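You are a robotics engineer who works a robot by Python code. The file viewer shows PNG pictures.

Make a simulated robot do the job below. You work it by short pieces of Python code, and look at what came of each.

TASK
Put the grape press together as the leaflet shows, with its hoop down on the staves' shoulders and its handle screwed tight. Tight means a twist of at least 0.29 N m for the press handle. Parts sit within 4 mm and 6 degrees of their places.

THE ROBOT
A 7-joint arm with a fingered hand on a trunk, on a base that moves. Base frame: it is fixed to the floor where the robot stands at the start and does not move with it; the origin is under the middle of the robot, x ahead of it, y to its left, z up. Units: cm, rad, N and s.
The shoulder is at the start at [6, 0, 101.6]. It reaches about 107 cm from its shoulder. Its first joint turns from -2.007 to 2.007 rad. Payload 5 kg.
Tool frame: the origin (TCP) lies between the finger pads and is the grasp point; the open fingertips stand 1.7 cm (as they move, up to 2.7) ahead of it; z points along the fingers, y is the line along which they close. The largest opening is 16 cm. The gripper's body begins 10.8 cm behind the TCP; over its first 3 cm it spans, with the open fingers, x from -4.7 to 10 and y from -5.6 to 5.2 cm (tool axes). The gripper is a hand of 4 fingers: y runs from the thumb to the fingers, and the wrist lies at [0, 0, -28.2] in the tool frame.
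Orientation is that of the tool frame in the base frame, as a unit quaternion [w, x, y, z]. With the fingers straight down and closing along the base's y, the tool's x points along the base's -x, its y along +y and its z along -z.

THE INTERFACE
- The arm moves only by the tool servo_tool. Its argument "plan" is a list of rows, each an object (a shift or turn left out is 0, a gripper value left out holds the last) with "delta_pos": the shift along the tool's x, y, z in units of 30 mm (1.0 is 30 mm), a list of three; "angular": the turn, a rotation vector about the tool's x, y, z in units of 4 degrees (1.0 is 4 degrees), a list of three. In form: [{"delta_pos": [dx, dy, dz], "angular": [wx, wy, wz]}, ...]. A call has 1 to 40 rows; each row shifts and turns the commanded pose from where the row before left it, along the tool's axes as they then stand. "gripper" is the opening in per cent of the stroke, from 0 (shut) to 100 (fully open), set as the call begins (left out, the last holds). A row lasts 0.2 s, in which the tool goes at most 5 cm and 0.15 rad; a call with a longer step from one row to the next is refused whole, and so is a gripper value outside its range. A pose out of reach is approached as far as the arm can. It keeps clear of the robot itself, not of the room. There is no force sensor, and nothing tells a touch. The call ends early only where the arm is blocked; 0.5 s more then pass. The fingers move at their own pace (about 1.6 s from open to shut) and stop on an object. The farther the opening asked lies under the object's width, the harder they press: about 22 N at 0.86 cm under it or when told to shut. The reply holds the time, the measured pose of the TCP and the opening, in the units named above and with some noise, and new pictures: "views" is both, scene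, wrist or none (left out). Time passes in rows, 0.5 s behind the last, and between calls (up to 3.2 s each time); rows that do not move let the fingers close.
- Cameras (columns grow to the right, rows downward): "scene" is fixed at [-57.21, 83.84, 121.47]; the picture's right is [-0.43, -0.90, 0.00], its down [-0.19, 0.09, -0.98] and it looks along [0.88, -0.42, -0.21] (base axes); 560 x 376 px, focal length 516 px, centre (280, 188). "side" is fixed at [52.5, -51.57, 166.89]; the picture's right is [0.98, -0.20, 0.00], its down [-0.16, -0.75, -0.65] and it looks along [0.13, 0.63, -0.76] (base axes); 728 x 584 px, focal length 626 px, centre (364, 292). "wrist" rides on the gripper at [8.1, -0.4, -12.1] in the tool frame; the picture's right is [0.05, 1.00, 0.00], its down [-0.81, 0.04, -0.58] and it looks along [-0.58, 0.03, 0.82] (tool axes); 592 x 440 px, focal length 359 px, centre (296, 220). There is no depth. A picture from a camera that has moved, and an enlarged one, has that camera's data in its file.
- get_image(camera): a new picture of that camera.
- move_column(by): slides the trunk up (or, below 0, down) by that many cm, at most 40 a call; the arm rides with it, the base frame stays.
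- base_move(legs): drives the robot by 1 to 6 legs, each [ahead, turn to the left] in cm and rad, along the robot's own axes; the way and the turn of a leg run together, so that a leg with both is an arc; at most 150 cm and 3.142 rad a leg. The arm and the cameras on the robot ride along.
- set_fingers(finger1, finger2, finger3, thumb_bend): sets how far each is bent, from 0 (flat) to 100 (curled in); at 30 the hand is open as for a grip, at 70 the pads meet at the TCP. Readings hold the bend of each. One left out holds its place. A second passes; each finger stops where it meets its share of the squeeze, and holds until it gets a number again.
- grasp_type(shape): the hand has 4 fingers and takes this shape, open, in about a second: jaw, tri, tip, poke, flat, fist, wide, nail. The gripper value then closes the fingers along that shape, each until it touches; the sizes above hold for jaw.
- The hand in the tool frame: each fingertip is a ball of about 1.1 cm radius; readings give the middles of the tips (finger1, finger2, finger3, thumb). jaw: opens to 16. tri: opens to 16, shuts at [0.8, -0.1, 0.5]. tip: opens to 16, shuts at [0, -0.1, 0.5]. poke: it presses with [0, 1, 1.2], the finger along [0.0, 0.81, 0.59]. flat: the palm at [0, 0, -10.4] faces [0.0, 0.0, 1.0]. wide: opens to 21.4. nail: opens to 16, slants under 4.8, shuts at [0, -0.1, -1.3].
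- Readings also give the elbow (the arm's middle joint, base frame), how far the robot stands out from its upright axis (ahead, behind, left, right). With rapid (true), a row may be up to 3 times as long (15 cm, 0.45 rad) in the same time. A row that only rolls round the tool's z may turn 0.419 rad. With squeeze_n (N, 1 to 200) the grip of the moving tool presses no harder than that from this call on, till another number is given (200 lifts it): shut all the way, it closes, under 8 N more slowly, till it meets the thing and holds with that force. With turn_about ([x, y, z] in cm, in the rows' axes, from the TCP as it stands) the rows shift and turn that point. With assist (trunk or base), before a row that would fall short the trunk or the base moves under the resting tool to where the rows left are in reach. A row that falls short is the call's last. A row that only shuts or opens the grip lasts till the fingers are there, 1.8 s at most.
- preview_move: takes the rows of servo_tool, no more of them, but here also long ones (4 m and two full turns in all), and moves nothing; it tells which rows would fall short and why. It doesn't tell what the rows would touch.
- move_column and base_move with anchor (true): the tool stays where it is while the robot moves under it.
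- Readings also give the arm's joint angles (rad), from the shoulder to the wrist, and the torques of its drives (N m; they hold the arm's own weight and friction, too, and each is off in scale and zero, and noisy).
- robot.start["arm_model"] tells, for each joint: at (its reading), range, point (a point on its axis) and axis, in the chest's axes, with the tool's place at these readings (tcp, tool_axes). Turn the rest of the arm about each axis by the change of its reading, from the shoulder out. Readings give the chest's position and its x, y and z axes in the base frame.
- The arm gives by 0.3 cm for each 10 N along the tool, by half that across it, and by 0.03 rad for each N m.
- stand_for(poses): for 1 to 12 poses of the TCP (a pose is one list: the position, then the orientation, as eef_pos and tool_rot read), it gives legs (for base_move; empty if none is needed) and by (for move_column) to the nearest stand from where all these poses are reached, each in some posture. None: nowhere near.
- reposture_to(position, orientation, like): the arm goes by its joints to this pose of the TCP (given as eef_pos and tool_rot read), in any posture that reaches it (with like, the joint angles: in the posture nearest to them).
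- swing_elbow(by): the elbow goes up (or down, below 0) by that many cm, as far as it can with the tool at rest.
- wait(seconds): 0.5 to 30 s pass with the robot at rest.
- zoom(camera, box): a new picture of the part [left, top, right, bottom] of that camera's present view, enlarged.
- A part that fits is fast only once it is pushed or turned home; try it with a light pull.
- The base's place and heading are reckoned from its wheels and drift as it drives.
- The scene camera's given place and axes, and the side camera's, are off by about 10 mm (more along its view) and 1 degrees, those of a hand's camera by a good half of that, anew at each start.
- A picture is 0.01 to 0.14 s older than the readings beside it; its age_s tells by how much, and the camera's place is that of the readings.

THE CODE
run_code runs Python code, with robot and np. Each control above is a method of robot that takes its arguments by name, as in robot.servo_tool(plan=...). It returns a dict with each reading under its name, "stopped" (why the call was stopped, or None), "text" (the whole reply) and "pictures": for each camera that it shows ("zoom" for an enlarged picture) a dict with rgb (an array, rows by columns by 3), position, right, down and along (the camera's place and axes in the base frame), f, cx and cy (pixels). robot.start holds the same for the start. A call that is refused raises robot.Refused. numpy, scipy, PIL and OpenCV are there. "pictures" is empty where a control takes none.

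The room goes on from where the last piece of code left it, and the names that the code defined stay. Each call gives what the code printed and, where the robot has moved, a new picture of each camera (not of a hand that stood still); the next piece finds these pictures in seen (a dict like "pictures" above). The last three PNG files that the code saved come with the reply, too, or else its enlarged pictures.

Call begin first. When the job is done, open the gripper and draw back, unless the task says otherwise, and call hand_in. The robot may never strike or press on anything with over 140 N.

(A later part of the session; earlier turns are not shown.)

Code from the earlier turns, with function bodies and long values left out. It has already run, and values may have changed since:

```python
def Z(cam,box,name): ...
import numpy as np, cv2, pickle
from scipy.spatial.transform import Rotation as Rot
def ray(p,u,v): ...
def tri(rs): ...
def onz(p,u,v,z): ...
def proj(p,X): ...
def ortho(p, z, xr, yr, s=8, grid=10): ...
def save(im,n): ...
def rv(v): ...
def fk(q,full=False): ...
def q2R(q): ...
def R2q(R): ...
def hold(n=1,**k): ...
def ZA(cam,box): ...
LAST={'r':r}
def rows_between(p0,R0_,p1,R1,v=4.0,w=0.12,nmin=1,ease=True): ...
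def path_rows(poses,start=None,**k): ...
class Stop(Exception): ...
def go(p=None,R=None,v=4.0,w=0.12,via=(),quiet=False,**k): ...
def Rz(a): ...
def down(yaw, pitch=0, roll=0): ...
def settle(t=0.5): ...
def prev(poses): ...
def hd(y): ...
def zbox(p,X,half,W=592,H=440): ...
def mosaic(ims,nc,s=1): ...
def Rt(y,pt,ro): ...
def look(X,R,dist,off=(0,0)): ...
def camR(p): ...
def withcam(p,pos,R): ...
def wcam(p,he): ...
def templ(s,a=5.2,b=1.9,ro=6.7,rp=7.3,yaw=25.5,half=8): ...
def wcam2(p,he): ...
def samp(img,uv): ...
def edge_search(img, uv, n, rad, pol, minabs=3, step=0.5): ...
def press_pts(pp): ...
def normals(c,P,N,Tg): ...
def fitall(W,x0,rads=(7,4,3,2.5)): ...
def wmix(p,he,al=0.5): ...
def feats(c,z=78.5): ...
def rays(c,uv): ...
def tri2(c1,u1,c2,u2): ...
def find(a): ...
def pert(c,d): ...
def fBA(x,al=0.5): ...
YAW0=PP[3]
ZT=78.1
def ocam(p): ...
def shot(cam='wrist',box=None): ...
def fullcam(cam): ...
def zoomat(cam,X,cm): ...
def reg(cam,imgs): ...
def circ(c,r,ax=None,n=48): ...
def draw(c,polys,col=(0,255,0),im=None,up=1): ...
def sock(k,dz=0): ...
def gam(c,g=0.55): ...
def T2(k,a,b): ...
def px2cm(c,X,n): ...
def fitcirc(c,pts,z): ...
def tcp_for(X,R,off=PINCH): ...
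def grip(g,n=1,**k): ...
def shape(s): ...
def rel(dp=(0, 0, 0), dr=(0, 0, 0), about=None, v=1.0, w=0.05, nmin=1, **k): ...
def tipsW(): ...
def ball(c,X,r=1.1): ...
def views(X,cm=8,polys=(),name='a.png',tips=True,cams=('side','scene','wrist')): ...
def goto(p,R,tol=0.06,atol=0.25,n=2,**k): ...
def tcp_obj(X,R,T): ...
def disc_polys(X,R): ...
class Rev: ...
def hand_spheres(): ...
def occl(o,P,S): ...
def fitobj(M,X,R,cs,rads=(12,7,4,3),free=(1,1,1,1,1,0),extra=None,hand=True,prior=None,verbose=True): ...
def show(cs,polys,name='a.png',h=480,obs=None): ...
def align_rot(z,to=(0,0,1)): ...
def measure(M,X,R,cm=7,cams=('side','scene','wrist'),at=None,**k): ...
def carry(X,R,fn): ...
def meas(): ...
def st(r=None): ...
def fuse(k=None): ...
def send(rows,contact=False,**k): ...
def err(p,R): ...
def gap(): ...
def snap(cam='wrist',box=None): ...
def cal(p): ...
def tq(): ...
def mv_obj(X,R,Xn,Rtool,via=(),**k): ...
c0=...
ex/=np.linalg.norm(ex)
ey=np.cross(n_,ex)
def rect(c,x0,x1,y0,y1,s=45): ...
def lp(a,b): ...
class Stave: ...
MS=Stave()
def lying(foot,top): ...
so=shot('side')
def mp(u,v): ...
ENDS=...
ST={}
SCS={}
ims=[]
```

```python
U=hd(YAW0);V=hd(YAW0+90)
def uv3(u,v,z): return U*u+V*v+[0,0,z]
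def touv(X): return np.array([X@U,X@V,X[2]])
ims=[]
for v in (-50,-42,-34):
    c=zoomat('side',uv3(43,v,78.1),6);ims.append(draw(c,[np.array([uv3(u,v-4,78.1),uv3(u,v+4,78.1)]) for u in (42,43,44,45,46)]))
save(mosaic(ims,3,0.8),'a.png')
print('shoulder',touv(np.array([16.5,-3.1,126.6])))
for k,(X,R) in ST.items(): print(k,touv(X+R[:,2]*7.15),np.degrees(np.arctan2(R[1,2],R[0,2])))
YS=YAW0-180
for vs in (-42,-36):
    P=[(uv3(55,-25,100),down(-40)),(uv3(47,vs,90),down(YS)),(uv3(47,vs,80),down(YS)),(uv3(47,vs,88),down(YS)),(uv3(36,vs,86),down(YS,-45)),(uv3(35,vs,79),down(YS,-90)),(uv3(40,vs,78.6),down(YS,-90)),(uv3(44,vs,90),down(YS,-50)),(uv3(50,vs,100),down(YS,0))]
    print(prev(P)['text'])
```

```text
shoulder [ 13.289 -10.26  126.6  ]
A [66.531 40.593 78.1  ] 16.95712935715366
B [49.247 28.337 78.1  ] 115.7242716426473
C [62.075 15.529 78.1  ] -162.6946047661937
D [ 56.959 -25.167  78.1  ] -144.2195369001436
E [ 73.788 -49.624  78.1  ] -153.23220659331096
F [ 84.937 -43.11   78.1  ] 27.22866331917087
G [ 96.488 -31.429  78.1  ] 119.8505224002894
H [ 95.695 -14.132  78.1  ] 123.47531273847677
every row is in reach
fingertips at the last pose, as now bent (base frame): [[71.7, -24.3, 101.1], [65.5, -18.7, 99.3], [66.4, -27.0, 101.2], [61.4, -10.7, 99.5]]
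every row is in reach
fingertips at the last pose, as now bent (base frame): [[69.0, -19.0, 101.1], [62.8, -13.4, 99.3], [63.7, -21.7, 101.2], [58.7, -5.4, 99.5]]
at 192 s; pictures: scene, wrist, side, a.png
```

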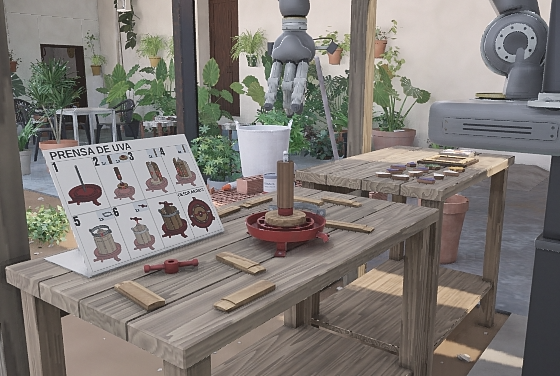

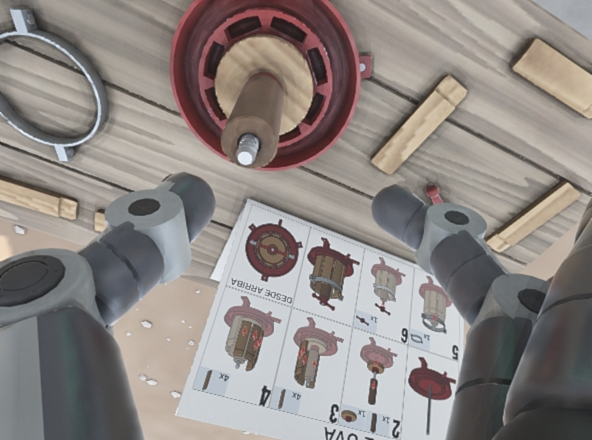

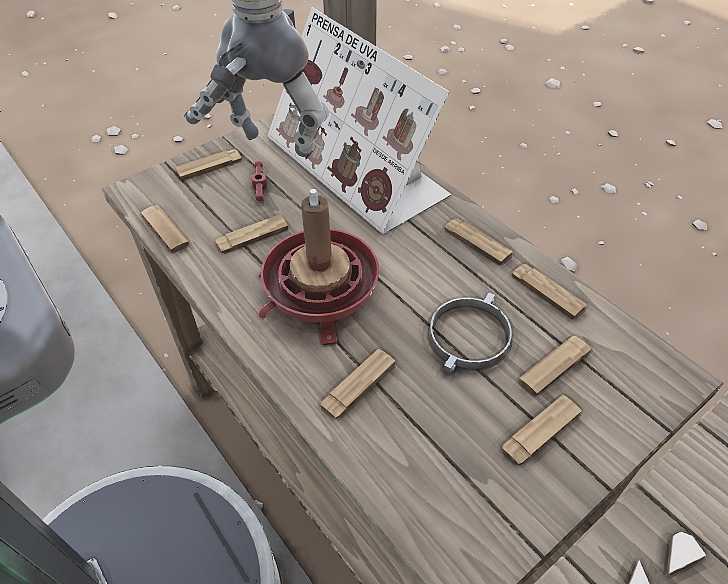

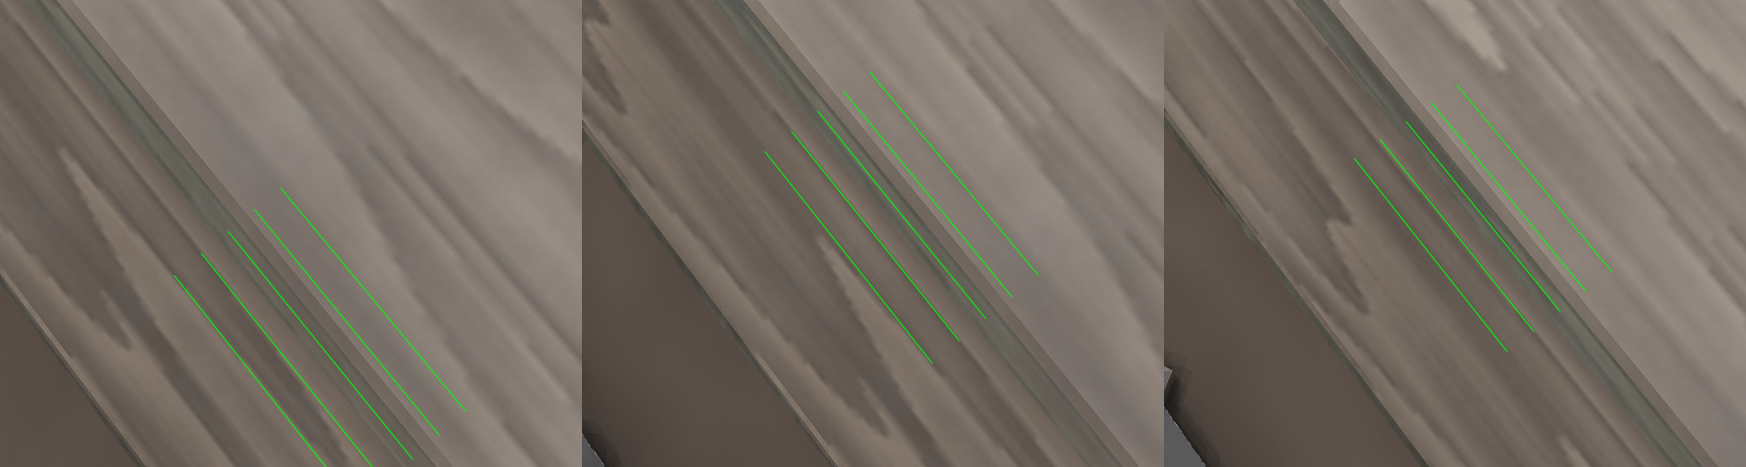

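```python
CUR={'yaw':50.}
def fly(pts,yaw,pitch=0,roll=0,v=4,quiet=False,preview=False,**k):
    # through the points, with yaw/pitch blended along the way
    p,R=st();y0=CUR['yaw'];dR0=Rot.from_matrix(down(y0).T@R).as_rotvec();dR1=Rot.from_matrix(down(yaw).T@down(yaw,pitch,roll)).as_rotvec()
    W=np.vstack([p,np.array(pts,float)]);d=np.r_[0,np.cumsum(np.linalg.norm(np.diff(W,axis=0),axis=1)+1e-6)]
    ang=np.radians(abs(yaw-y0))+np.linalg.norm(dR1-dR0)
    n=max(3,int(np.ceil(d[-1]/v)),int(np.ceil(ang/0.125)))
    wts=np.r_[0.25,0.5,0.75,np.ones(n-3),0.75,0.5,0.25];s=np.cumsum(wts)/wts.sum()
    poses=[(np.array([np.interp(a*d[-1],d,W[:,j]) for j in range(3)]),down(y0+(yaw-y0)*a)@rv(dR0+(dR1-dR0)*a)) for a in s]
    if preview: 
        idx=np.unique(np.linspace(0,len(poses)-1,min(len(poses),20)).astype(int));return prev([poses[i] for i in idx])['text'].split('\n')[0]
    rows,_,_=path_rows(poses,v=5,w=0.15,ease=False)
    r=send(rows,**k);CUR['yaw']=yaw
    if not quiet: print('at',touv(np.array(r['eef_pos'])),'gap',gap(),'q',np.round(r['joint angles'],2),'w',r['width'],'cz',r['chest position'][2])
    return r
def az(R): return np.degrees(np.arctan2(R[1,2],R[0,2]))
X,R=ST['D'];mid=X+R[:,2]*7.0;yD=az(R)
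shape('jaw');grip(32)
print(fly([[58,8,110],mid+[0,0,14],mid+[0,0,5]],yD,preview=True))
fly([[58,8,110],mid+[0,0,14],mid+[0,0,5]],yD)
X,R,cs=measure(MS,X,R,at=mid,rads=(6,4,3),free=(0,1,1,1,0,0));ST['D']=(X,R);mid=X+R[:,2]*7.0
fly([np.r_[mid[:2],ZT+2.3]],az(R),v=1);settle();print(tipsW()-[0,0,ZT])
views(mid,5,MS.polys(X,R));
```

```text
every row is in reach
at [ 57.005 -25.265  83.13 ] gap [-0.03 -0.14  0.03 -0.22  0.03 -0.03] q [-0.2   1.   -0.56  2.    1.    0.59  0.01] w 5.12 cz 126.62
fit [68.048  7.547 78.1  ] z-axis [-0.814 -0.581  0.   ] [(60, 0.88), (174, 0.74), (95, 1.1)]
at [ 56.884 -25.305  80.23 ] gap [-0.16 -0.15 -0.15 -0.22  0.03 -0.2 ] q [-0.16  1.05 -0.52  1.97  1.06  0.55 -0.02] w 5.12 cz 126.62
[[66.793  2.259  1.709]
 [64.426  0.548  1.71 ]
 [62.02  -1.228  1.701]
 [60.049  6.638  1.867]]
at 204 s; pictures: scene, wrist, side, a.png
```

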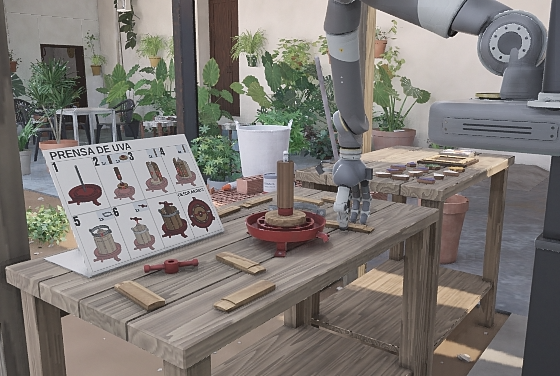

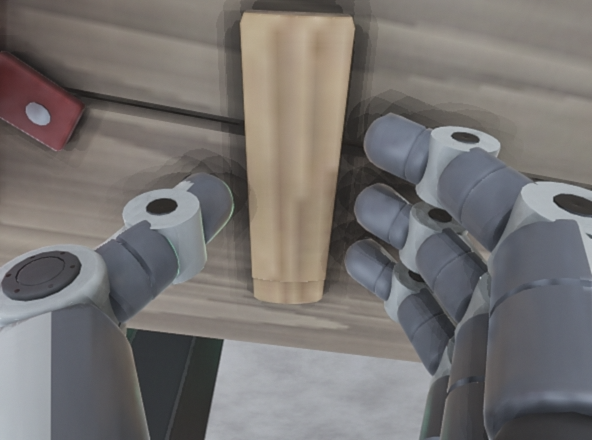

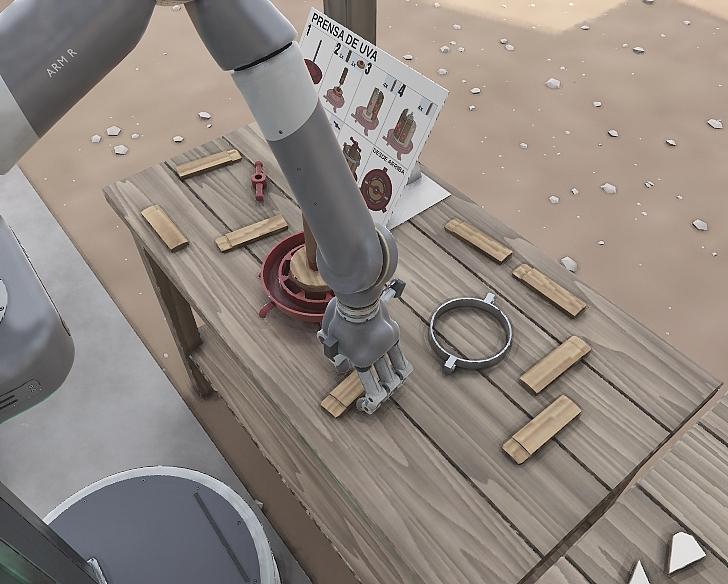

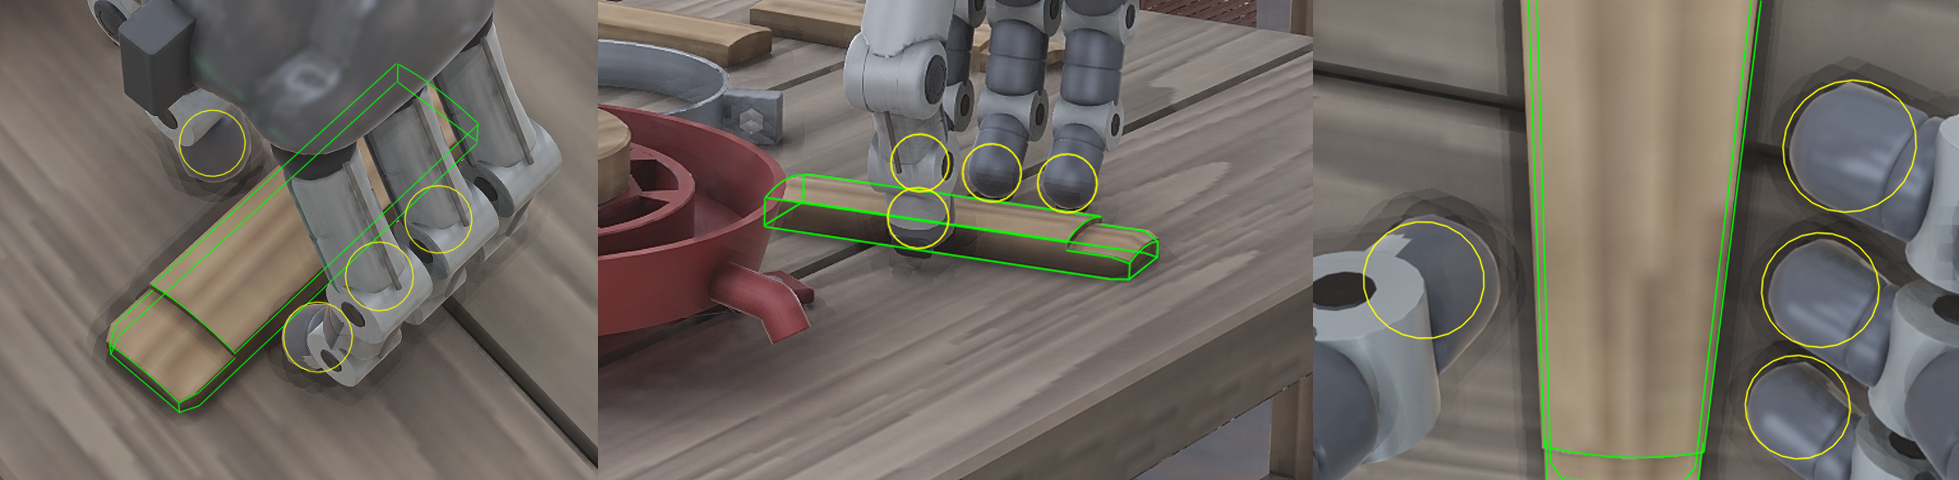

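```python
rel([0,0,-0.45],v=0.3);r=grip(12,squeeze_n=14,contact=True);r=settle(0.8);print(r['width'],r['fingertips'],gap())
Xp,Rp=carry(X,R,lambda:rel([0,0,3],v=0.8));r=settle();print(r['width'],r['fingertips'])
Xf,Rf,cs=measure(MS,Xp,Rp,at=Xp+Rp[:,2]*7,rads=(10,6,4,3),free=(1,)*6);print(Rp.T@(Xf-Xp),np.degrees(Rot.from_matrix(Rp.T@Rf).as_rotvec()))
show(cs,MS.polys(Xf,Rf))
```

```text
3.35 [[3.01, 2.7, 0.68], [-0.09, 2.71, 0.63], [-3.03, 2.73, 0.6], [-0.06, -2.83, 0.31]] [-0.11 -0.14  0.11 -0.08  0.05 -0.17]
2.38 [[3.01, 2.2, 0.52], [-0.01, 2.24, 0.59], [-3.03, 2.16, 0.49], [0.1, -2.1, 0.32]]
fit [67.939  7.533 81.111] z-axis [-0.816 -0.577  0.01 ] [(43, 0.32), (131, 0.53), (17, 1.08)]
[0.01  0.073 0.089] [-0.221  0.566 -3.133]
at 209 s; pictures: scene, wrist, side, a.png
```

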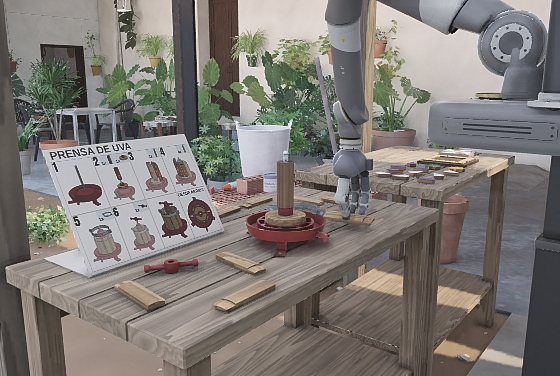

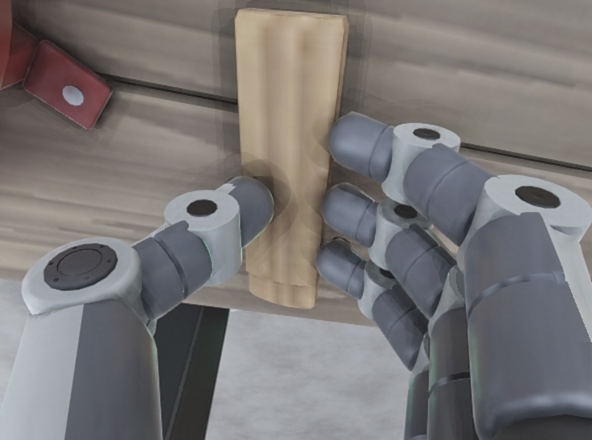

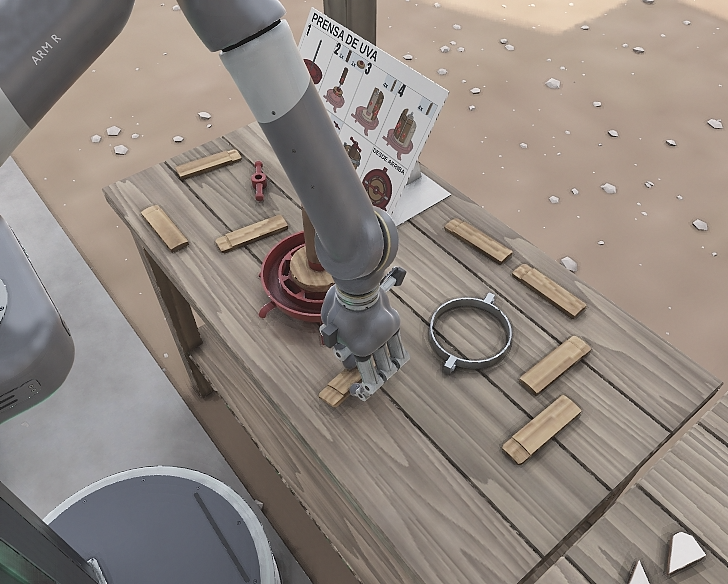

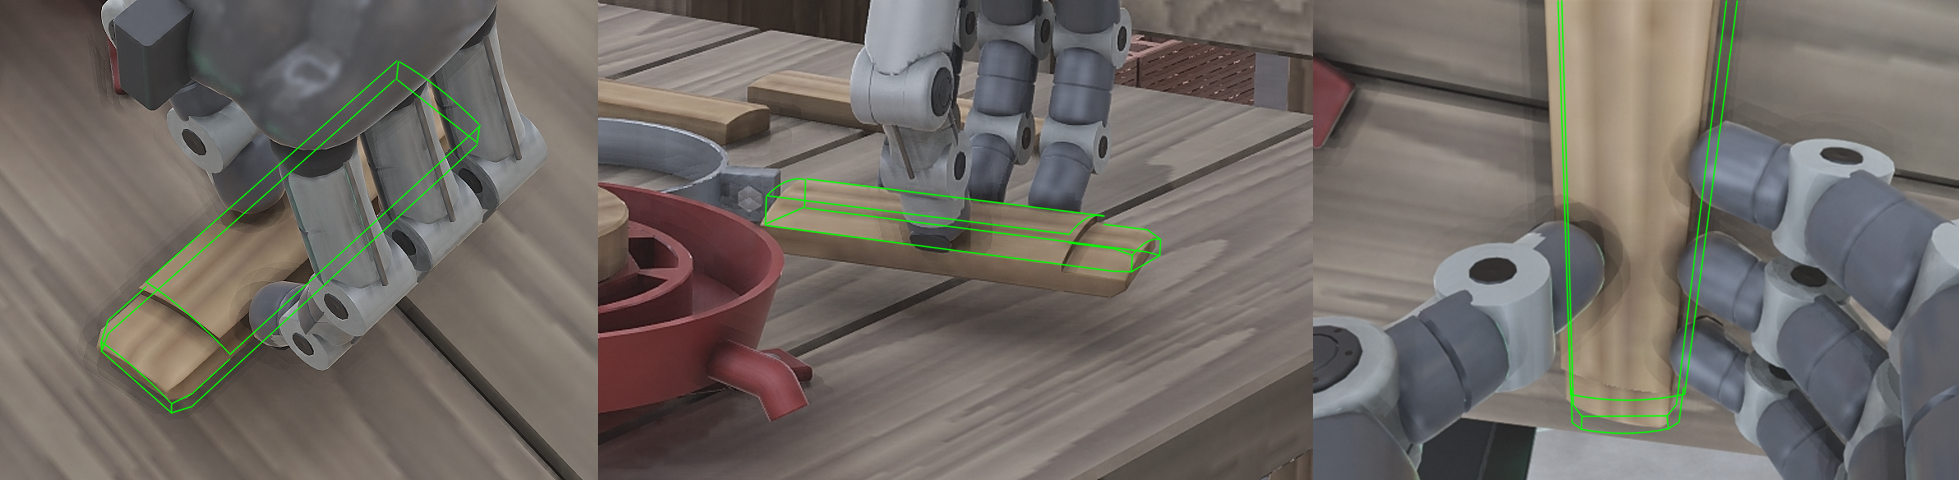

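```python
r=rel([0,0,-1.5],v=0.3,contact=True);print(r['width'],gap())
r=rel([0,0,-0.7],v=0.15,contact=True);print(r['width'],gap())
r=grip(32,contact=True);print(r['width'])
rel([0,0,4],v=1);settle()
X,R,cs=measure(MS,X,R,at=mid,rads=(20,12,6,4,3),free=(0,1,1,1,0,0),cm=9);show(cs,MS.polys(X,R),obs=fitobj.obs)
```

```text
2.35 [ 0.04 -0.21 -0.02 -0.15  0.02 -0.15]
2.27 [-0.07 -0.13 -0.03 -0.15  0.02 -0.15]
5.13
fit [67.954  7.661 78.1  ] z-axis [-0.82  -0.572  0.   ] [(67, 0.85), (176, 0.95), (115, 1.01)]
at 215 s; pictures: scene, wrist, side, a.png
```

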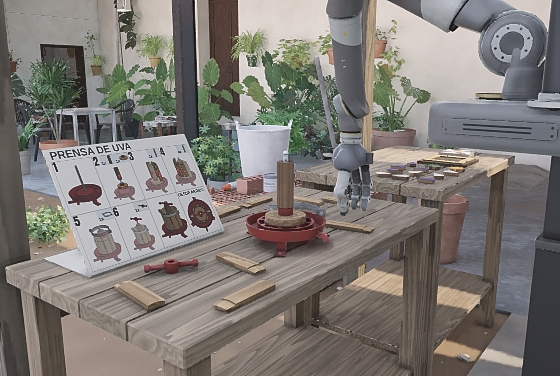

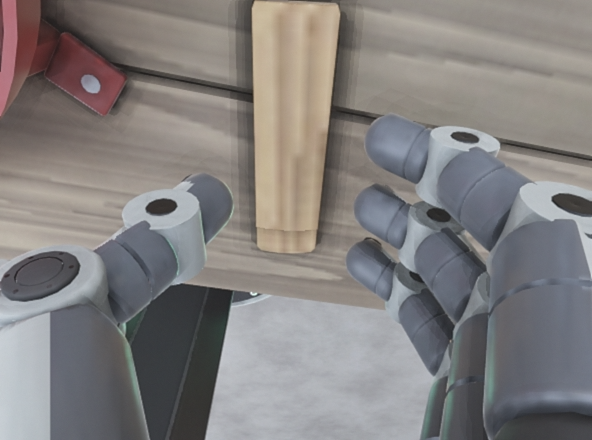

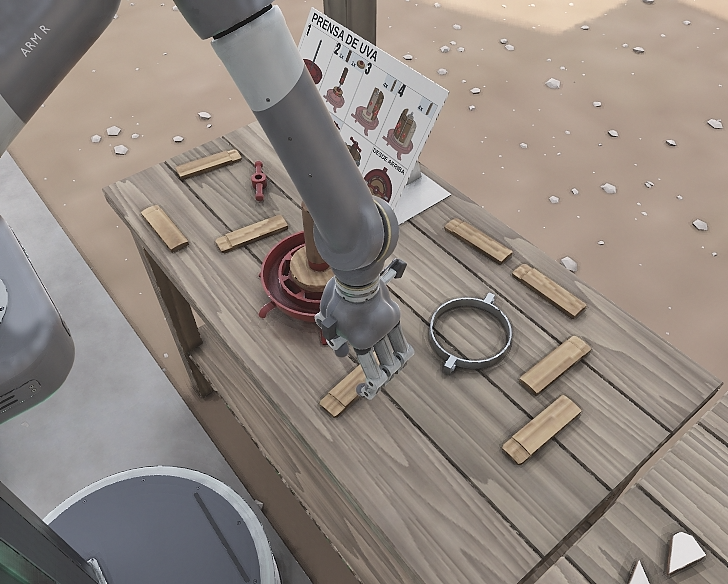

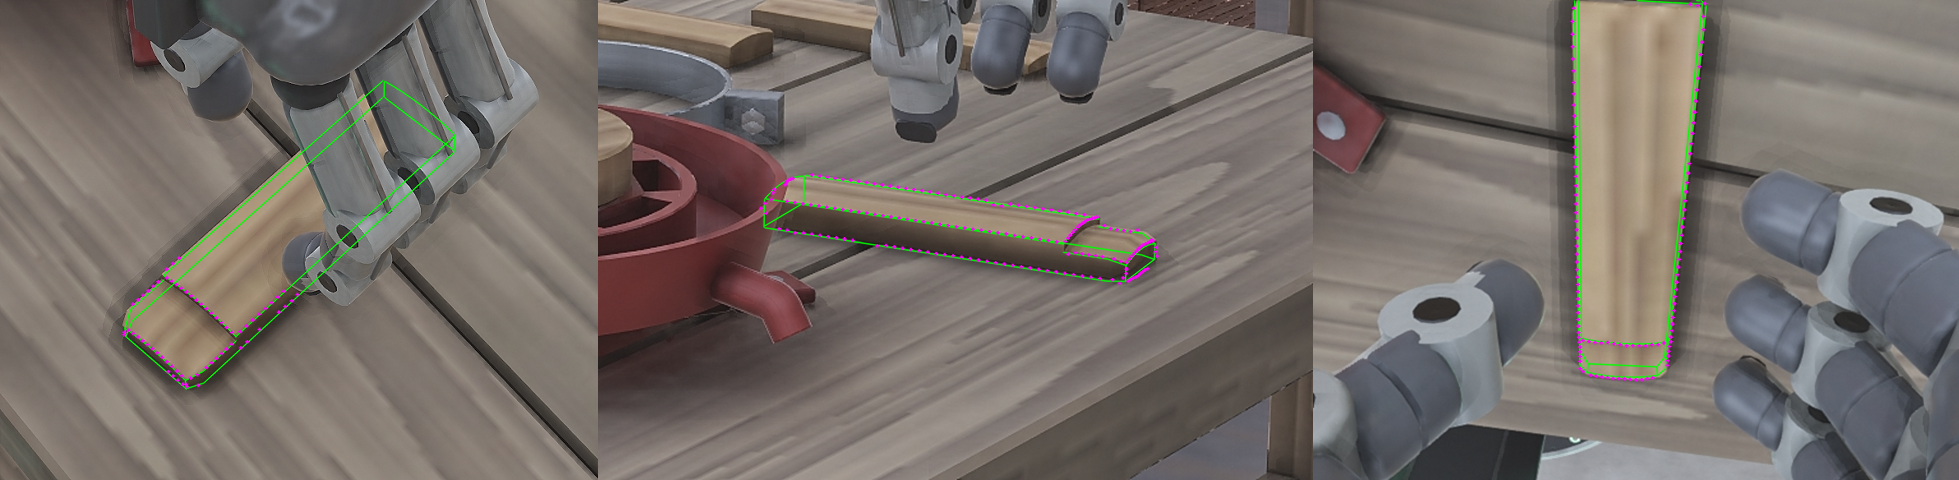

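```python
ST['D']=(X,R);rel([0,0,4],v=2)
shape('nail');r=grip(28);print(r['width'],r['bend'],r['fingertips'])
p,Rr=st();views(p,4,name='a.png')
r=grip(0,squeeze_n=8);r=settle(2);print(r['width'],r['bend'],r['fingertips'])
r=grip(28);print(r['width'],r['bend'],r['fingertips'])
```

```text
4.66 [3.0, 64.0, 3.0, 47.0] [[3.03, 12.34, -1.42], [0.0, 3.17, -1.26], [-2.94, 12.4, -1.43], [0.0, -3.68, -1.15]]
0.0 [27.0, 76.0, 27.0, 85.0] [[2.96, 9.37, 0.54], [0.03, 0.57, -1.25], [-3.01, 9.38, 0.51], [0.07, -1.18, -1.36]]
4.71 [1.0, 63.0, 1.0, 50.0] [[2.98, 12.45, -1.43], [-0.01, 3.26, -1.27], [-3.06, 12.4, -1.57], [0.01, -3.64, -1.24]]
at 226 s; pictures: scene, wrist, side, a.png
```

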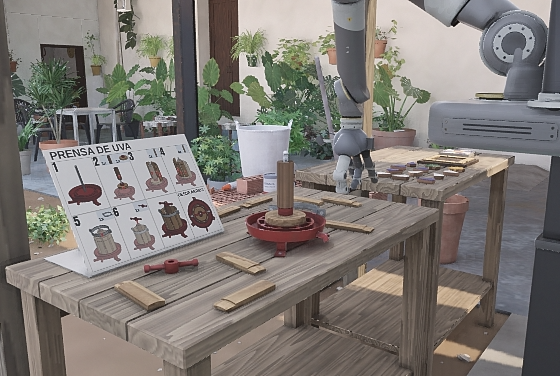

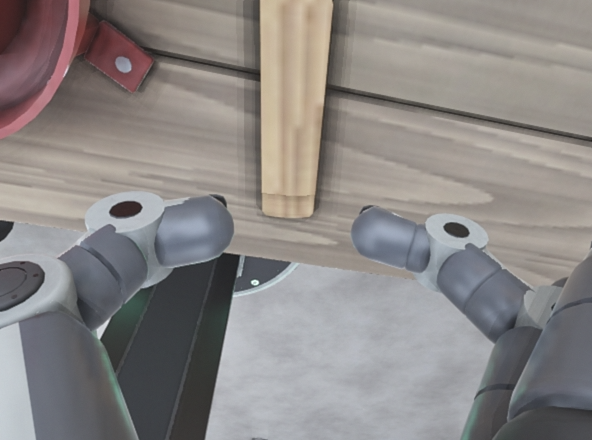

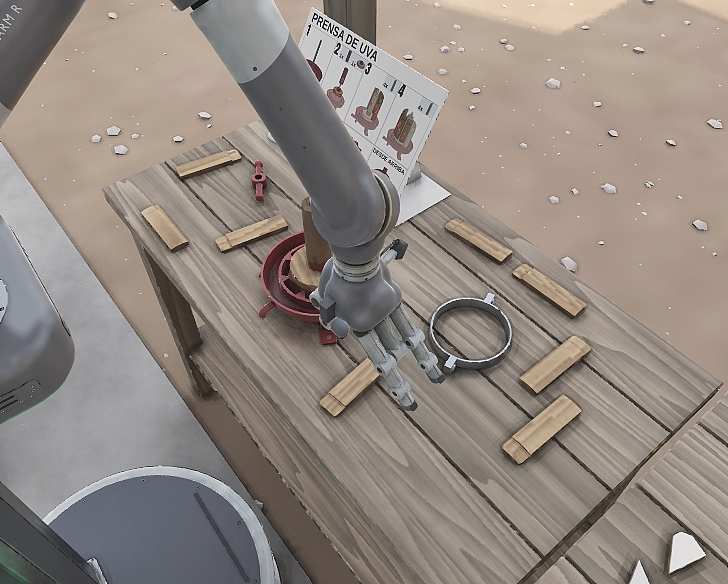

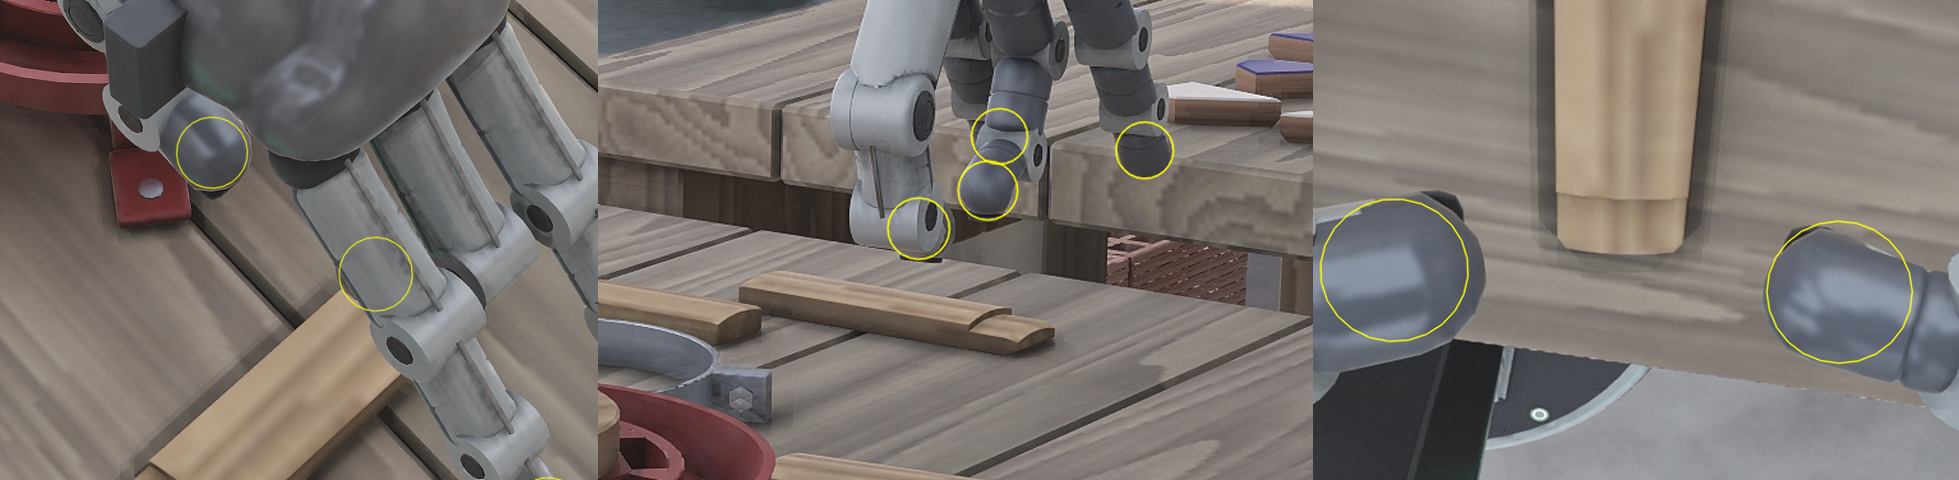

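```python
shape('jaw');grip(28)
X,R=ST['D'];mid=X+R[:,2]*7.0;Rg=down(az(R),0,-3.5)
PJ=np.array([0,-0.1,0.47])
fly([tcp_for(np.r_[mid[:2],ZT+1.7],Rg,PJ)],az(R),0,-3.5,v=1.5)
for i in range(5):
    r=rel([0,0,-0.15],contact=True);print(round(1.7-0.15*(i+1),2),r['width'],np.array(r['fingertips'])[:,2],gap(),tq())
p,Rr=st();views(p,4,MS.polys(X,R));
```

```text
at [ 57.006 -25.042  80.19 ] gap [-0.08 -0.   -0.07  0.2   0.08  0.07] q [-0.2   1.06 -0.52  1.99  1.12  0.48  0.  ] w 4.63 cz 126.82
1.55 4.63 [0.52 0.61 0.67 0.36] [ 0.07 -0.12 -0.06  0.23 -0.03  0.07] [  0.51 -26.46  -3.8   -2.35   0.16  -0.27   0.21]
1.4 4.63 [0.52 0.61 0.67 0.36] [ 0.07 -0.09  0.04  0.23 -0.03  0.07] [  1.66 -24.99  -3.97  -2.17   0.04  -0.18   0.19]
1.25 4.5 [0.52 0.61 0.67 0.4 ] [-0.03  0.16  0.2   0.38  0.26  0.03] [  1.37 -24.92  -3.52  -2.26   0.07  -0.31   0.15]
1.1 4.5 [0.52 0.61 0.67 0.4 ] [-0.03  0.17  0.33  0.74  0.25  0.18] [  1.12 -21.89  -2.29  -1.83   0.14  -0.38   0.12]
0.95 4.5 [0.52 0.61 0.67 0.4 ] [-0.03  0.16  0.46  0.71  0.36  0.04] [  1.23 -21.37  -2.37  -1.87   0.08  -0.45   0.15]
at 234 s; pictures: scene, wrist, side, a.png
```

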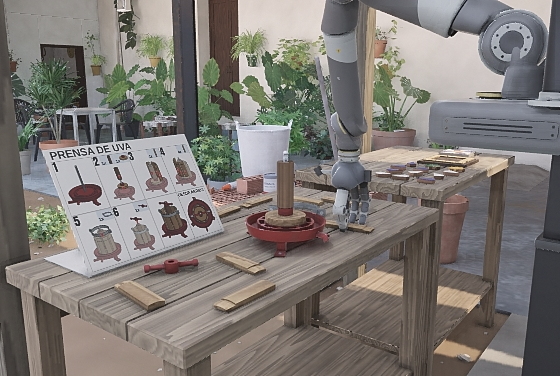

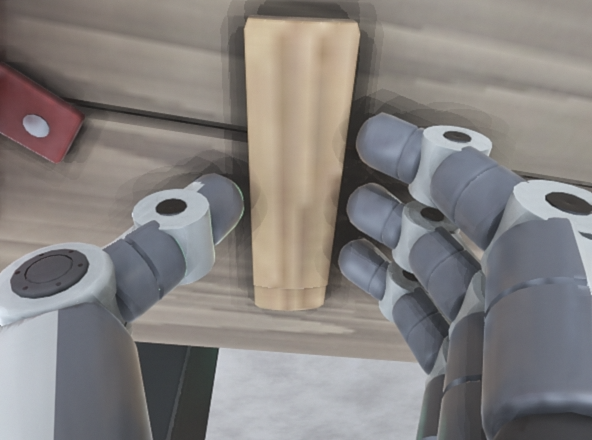

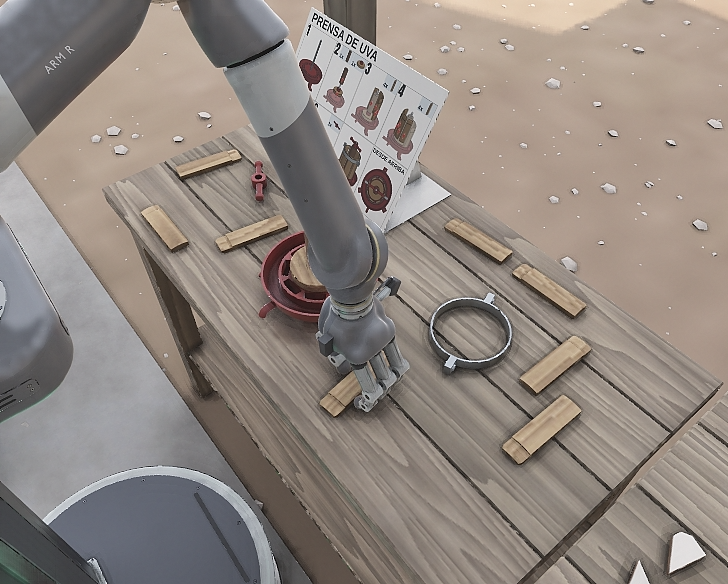

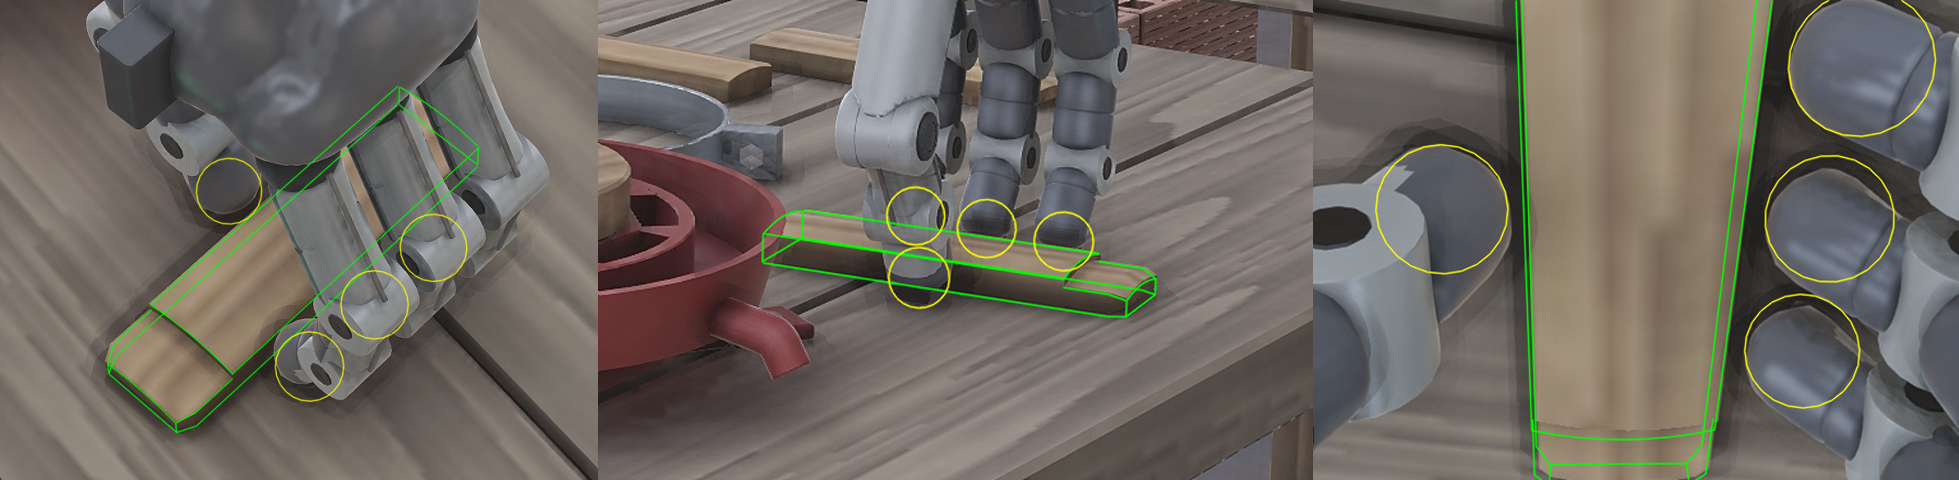

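```python
rel([0,0,0.9],contact=True)
Rg=down(az(R),0,-2.3)
fly([tcp_for(np.r_[mid[:2],ZT+1.8],Rg,PJ)],az(R),0,-2.3,v=1.5)
r=rel([0,0,-0.42],v=0.15,contact=True);print(gap(),tq())
r=grip(0,squeeze_n=5,contact=True);r=settle(1);print(r['width'],r['fingertips'],gap())
Xp,Rp=carry(X,R,lambda:rel([0,0,0.8],v=0.3));r=settle();print(r['width'],r['fingertips'])
r=settle(3);print(r['width'],r['fingertips'])
Xf,Rf,cs=measure(MS,Xp,Rp,at=Xp+Rp[:,2]*7,rads=(16,10,6,4,3),free=(1,)*6,cm=9);print(Rp.T@(Xf-Xp),np.degrees(Rot.from_matrix(Rp.T@Rf).as_rotvec()))
show(cs,MS.polys(Xf,Rf))
```

```text
at [ 57.087 -24.971  80.22 ] gap [-0.05  0.09 -0.13  0.01  0.01  0.04] q [-0.19  1.05 -0.52  1.99  1.1   0.5  -0.  ] w 4.56 cz 126.76
[-0.11  0.05  0.05  0.16 -0.07  0.04] [  1.31 -25.25  -3.78  -2.18   0.11  -0.1    0.11]
3.49 [[3.08, 2.72, 0.62], [-0.01, 2.67, 0.61], [-2.97, 2.68, 0.64], [-0.02, -3.02, 0.31]] [-0.12  0.08  0.04  0.23  0.08  0.15]
1.39 [[2.98, 2.12, 0.7], [0.01, 2.15, 0.67], [-3.01, 2.07, 0.65], [-0.02, -1.84, 0.41]]
1.3 [[2.98, 2.12, 0.7], [0.01, 2.15, 0.67], [-3.01, 2.07, 0.65], [0.04, -1.72, 0.39]]
fit [68.007  7.502 78.116] z-axis [-0.823 -0.569  0.003] [(59, 0.52), (150, 0.22), (81, 0.86)]
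[-0.772 -0.152  0.063] [-0.233  0.167  0.447]
at 244 s; pictures: scene, wrist, side, a.png
```

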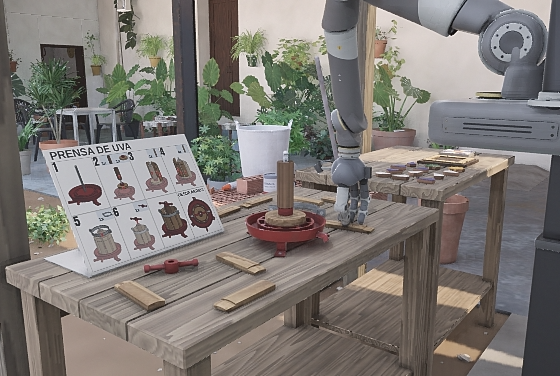

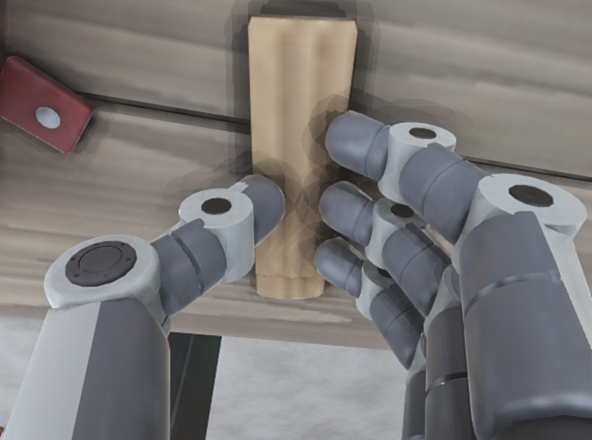

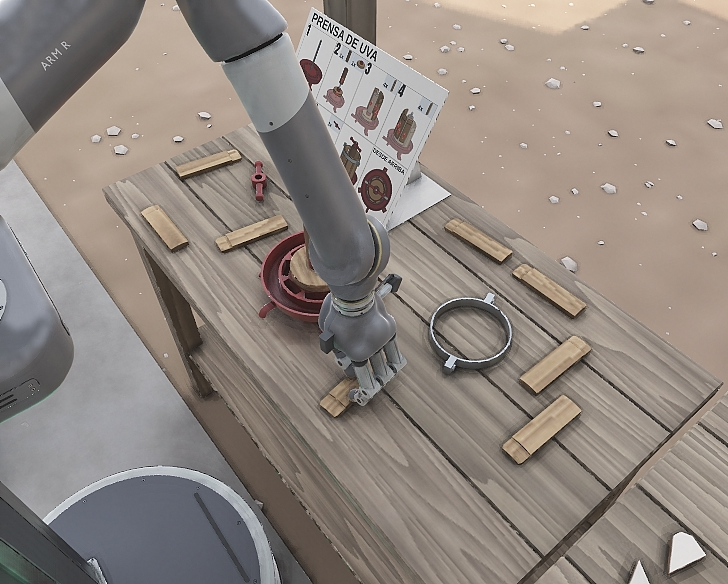

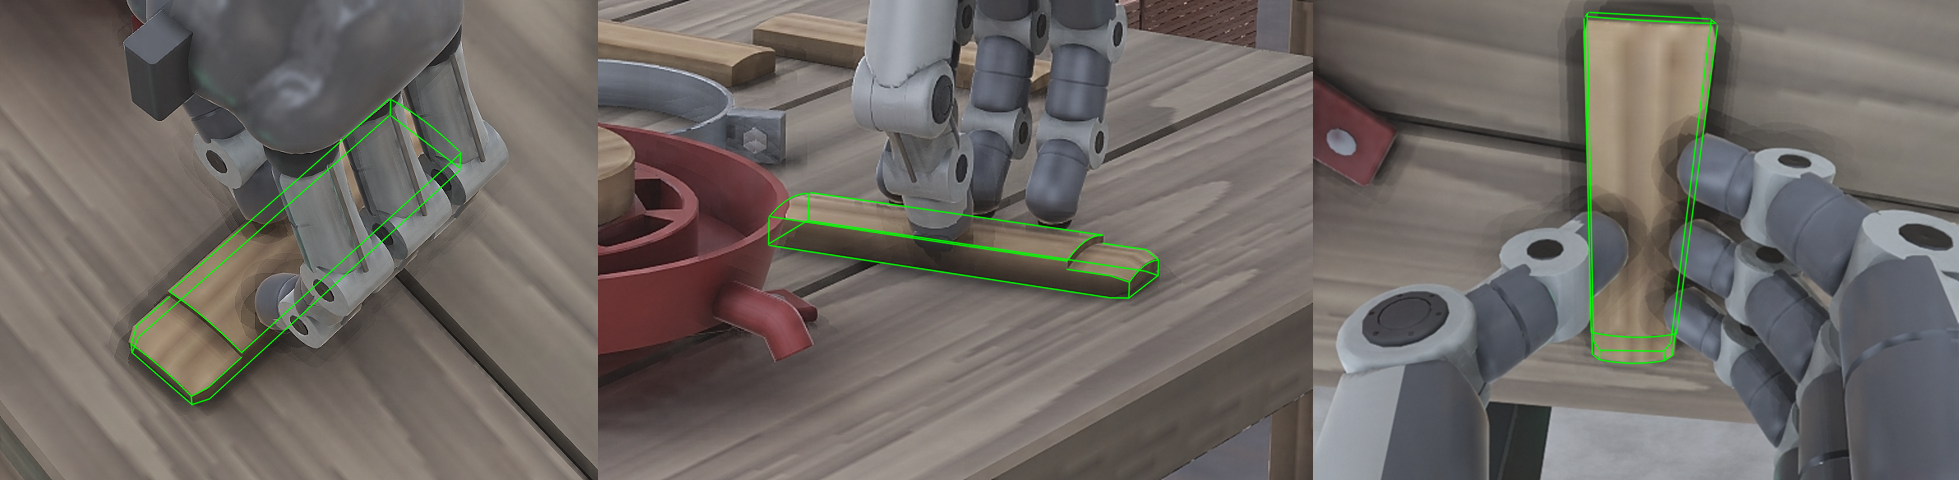

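```python
rel([0,0,1.0],contact=True);grip(30)
X,R,cs=measure(MS,X,R,at=mid,rads=(10,6,4,3),free=(0,1,1,1,0,0),cm=9)
def hold_flat(X,R,yaw,sq=8,zs=7.0,h=1.5):
    mid=X+R[:,2]*zs;Rg=down(yaw,0,-2.3)
    fly([tcp_for(np.r_[mid[:2],ZT+2.2],Rg,PJ)],yaw,0,-2.3,v=1.5,quiet=True)
    rel([0,0,h-2.2],v=0.25,contact=True)
    r=grip(0,squeeze_n=sq,contact=True);r=settle(0.5);print('held',r['width'],np.array(r['fingertips'])[:,1],gap());return r['width']
VS=-40.;UTOP=40.3
def station(): return lying(uv3(UTOP+14.3,VS,ZT),uv3(UTOP,VS,ZT))
def drag(X,R,mids,yaw_end_stave,v=1.5):
    # move the held stave on the table: mids = list of its middle points, ends with stave azimuth changed by yaw_end_stave-az(R)
    p,Rt=st();m0=X+R[:,2]*7.15;dy=yaw_end_stave
    off=np.r_[(p-m0)[:2],0];n=len(mids)
    pts=[np.r_[np.array(m)[:2],p[2]]+Rz(dy*(i+1)/n)@off for i,m in enumerate(mids)]
    Xp,Rp=carry(X,R,lambda:fly(pts,CUR['yaw']+dy,0,-2.3,v=v,contact=True))
    Xp[2]=ZT;Rp=lying(Xp,Xp+Rp[:,2])[1];return Xp,Rp
w=hold_flat(X,R,az(R))
Xs,Rs=station();ms=Xs+Rs[:,2]*7.15
X,R=drag(X,R,[uv3(52,-34,0)],(az(Rs)-az(R))/2)
Xf,Rf,cs=measure(MS,X,R,at=X+R[:,2]*7,rads=(16,10,6,4,3),free=(0,1,1,1,0,0),cm=9);print(R.T@(Xf-X),az(Rf)-az(R))
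show(cs,MS.polys(Xf,Rf))
```

```text
fit [67.942  7.72  78.1  ] z-axis [-0.799 -0.602  0.   ] [(41, 0.63), (171, 0.46), (133, 0.96)]
held 3.16 [ 2.48  2.5   2.5  -2.82] [ 0.06  0.03  0.02 -0.12  0.    0.25]
at [ 52.256 -33.935  80.13 ] gap [ 0.04  0.17  0.05  0.22 -0.23  0.15] q [ 0.05  1.04 -0.5   2.01  1.15  0.48 -0.22] w 3.15 cz 126.61
fit [67.777 -2.651 78.1  ] z-axis [-0.851 -0.525  0.   ] [(51, 1.32), (151, 0.93), (80, 0.5)]
[ 0.     0.206 -0.065] -0.36684596155600957
at 253 s; pictures: scene, wrist, side, a.png
```

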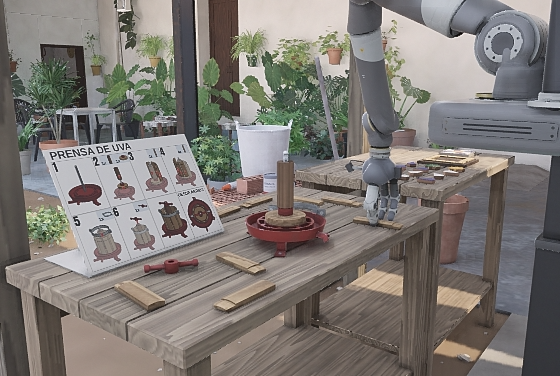

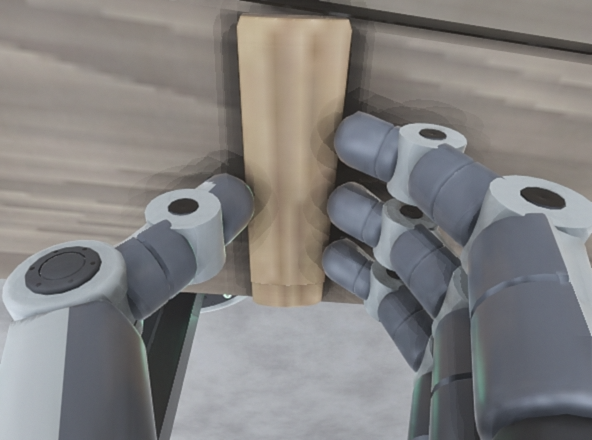

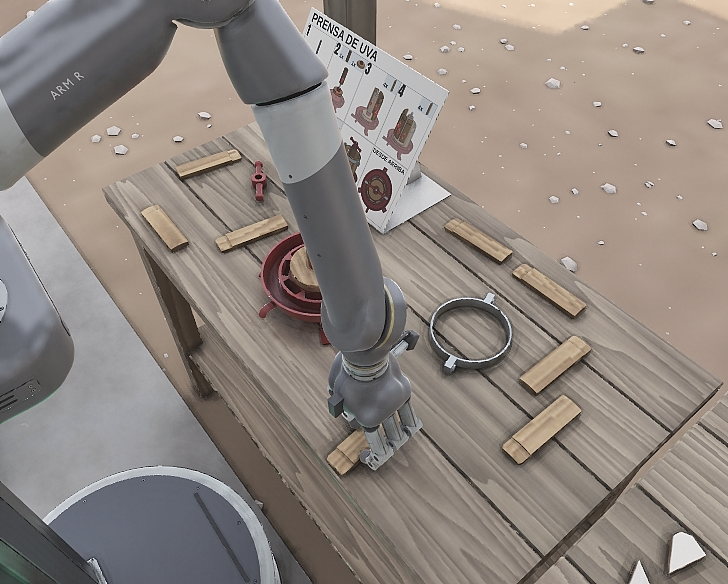

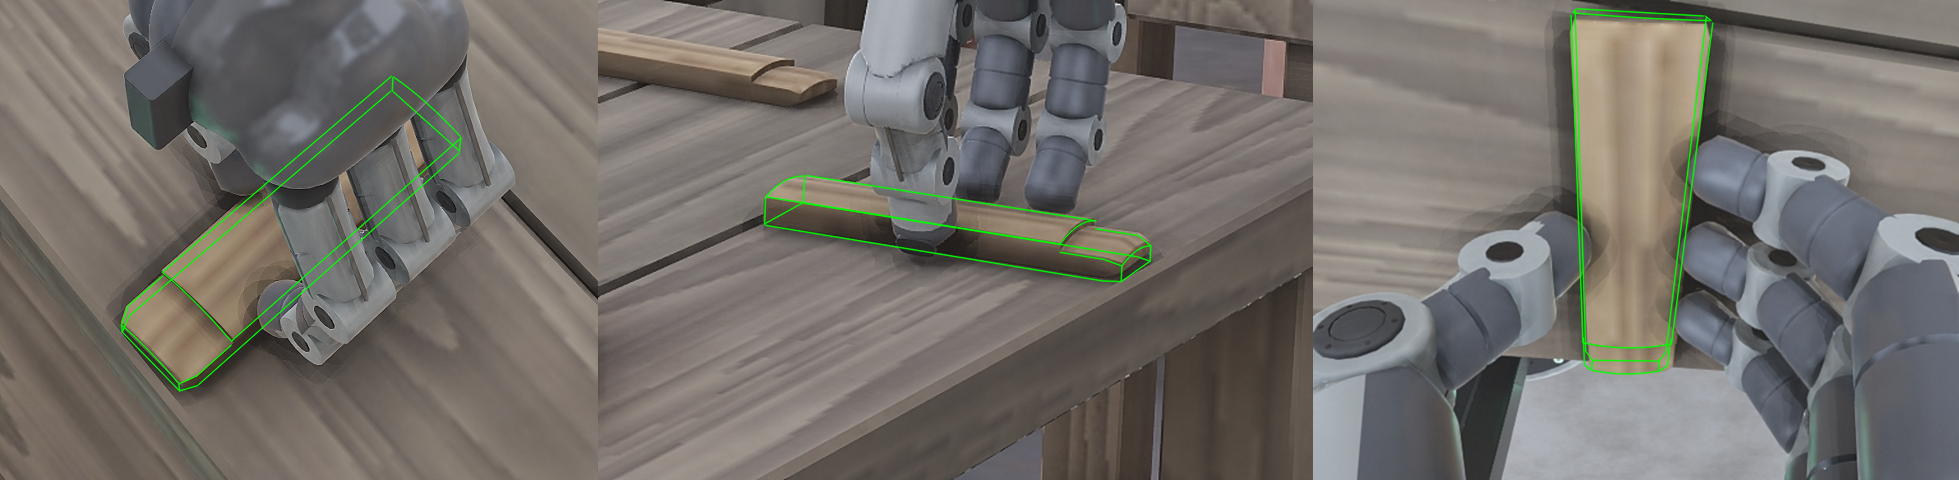

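```python
X,R=Xf,Rf
X,R=drag(X,R,[ms],az(Rs)-az(R),v=1.0)
grip(32,contact=True);rel([0,0,5],v=1.5)
X,R,cs=measure(MS,X,R,at=X+R[:,2]*7,rads=(10,6,4,3),free=(0,1,1,1,0,0),cm=9);print(touv(X+R[:,2]*14.3),az(R))
shape('tip');grip(36)
pts=[uv3(42,VS,87),uv3(36,VS,85),uv3(34,VS,80)]
print(fly(pts,YS,-90,preview=True))
fly(pts,YS,-90);print(LAST['r']['elbow'],touv(np.array(LAST['r']['elbow'])))
```

```text
at [ 47.586 -40.095  80.19 ] gap [-0.06  0.24  0.11  0.34 -0.18  0.09] q [ 0.22  1.04 -0.5   2.02  1.17  0.48 -0.33] w 3.11 cz 126.61
fit [ 66.905 -10.747  78.1  ] z-axis [-0.876 -0.482  0.   ] [(47, 1.04), (174, 0.56), (106, 1.2)]
[ 40.42  -40.416  78.1  ] -151.21228717577017
every row is in reach
at [ 33.938 -39.958  79.87 ] gap [-0.06  0.01 -0.11 -0.05 -0.09  0.04] q [ 1.67  1.67 -0.09  1.76  0.78  1.98 -2.52] w 5.8 cz 126.4
[28.86, -39.01, 118.46] [  7.98  -47.864 118.46 ]
at 266 s; pictures: scene, wrist, side, 399_zoom.png, 400_zoom.png, 401_zoom.png
```

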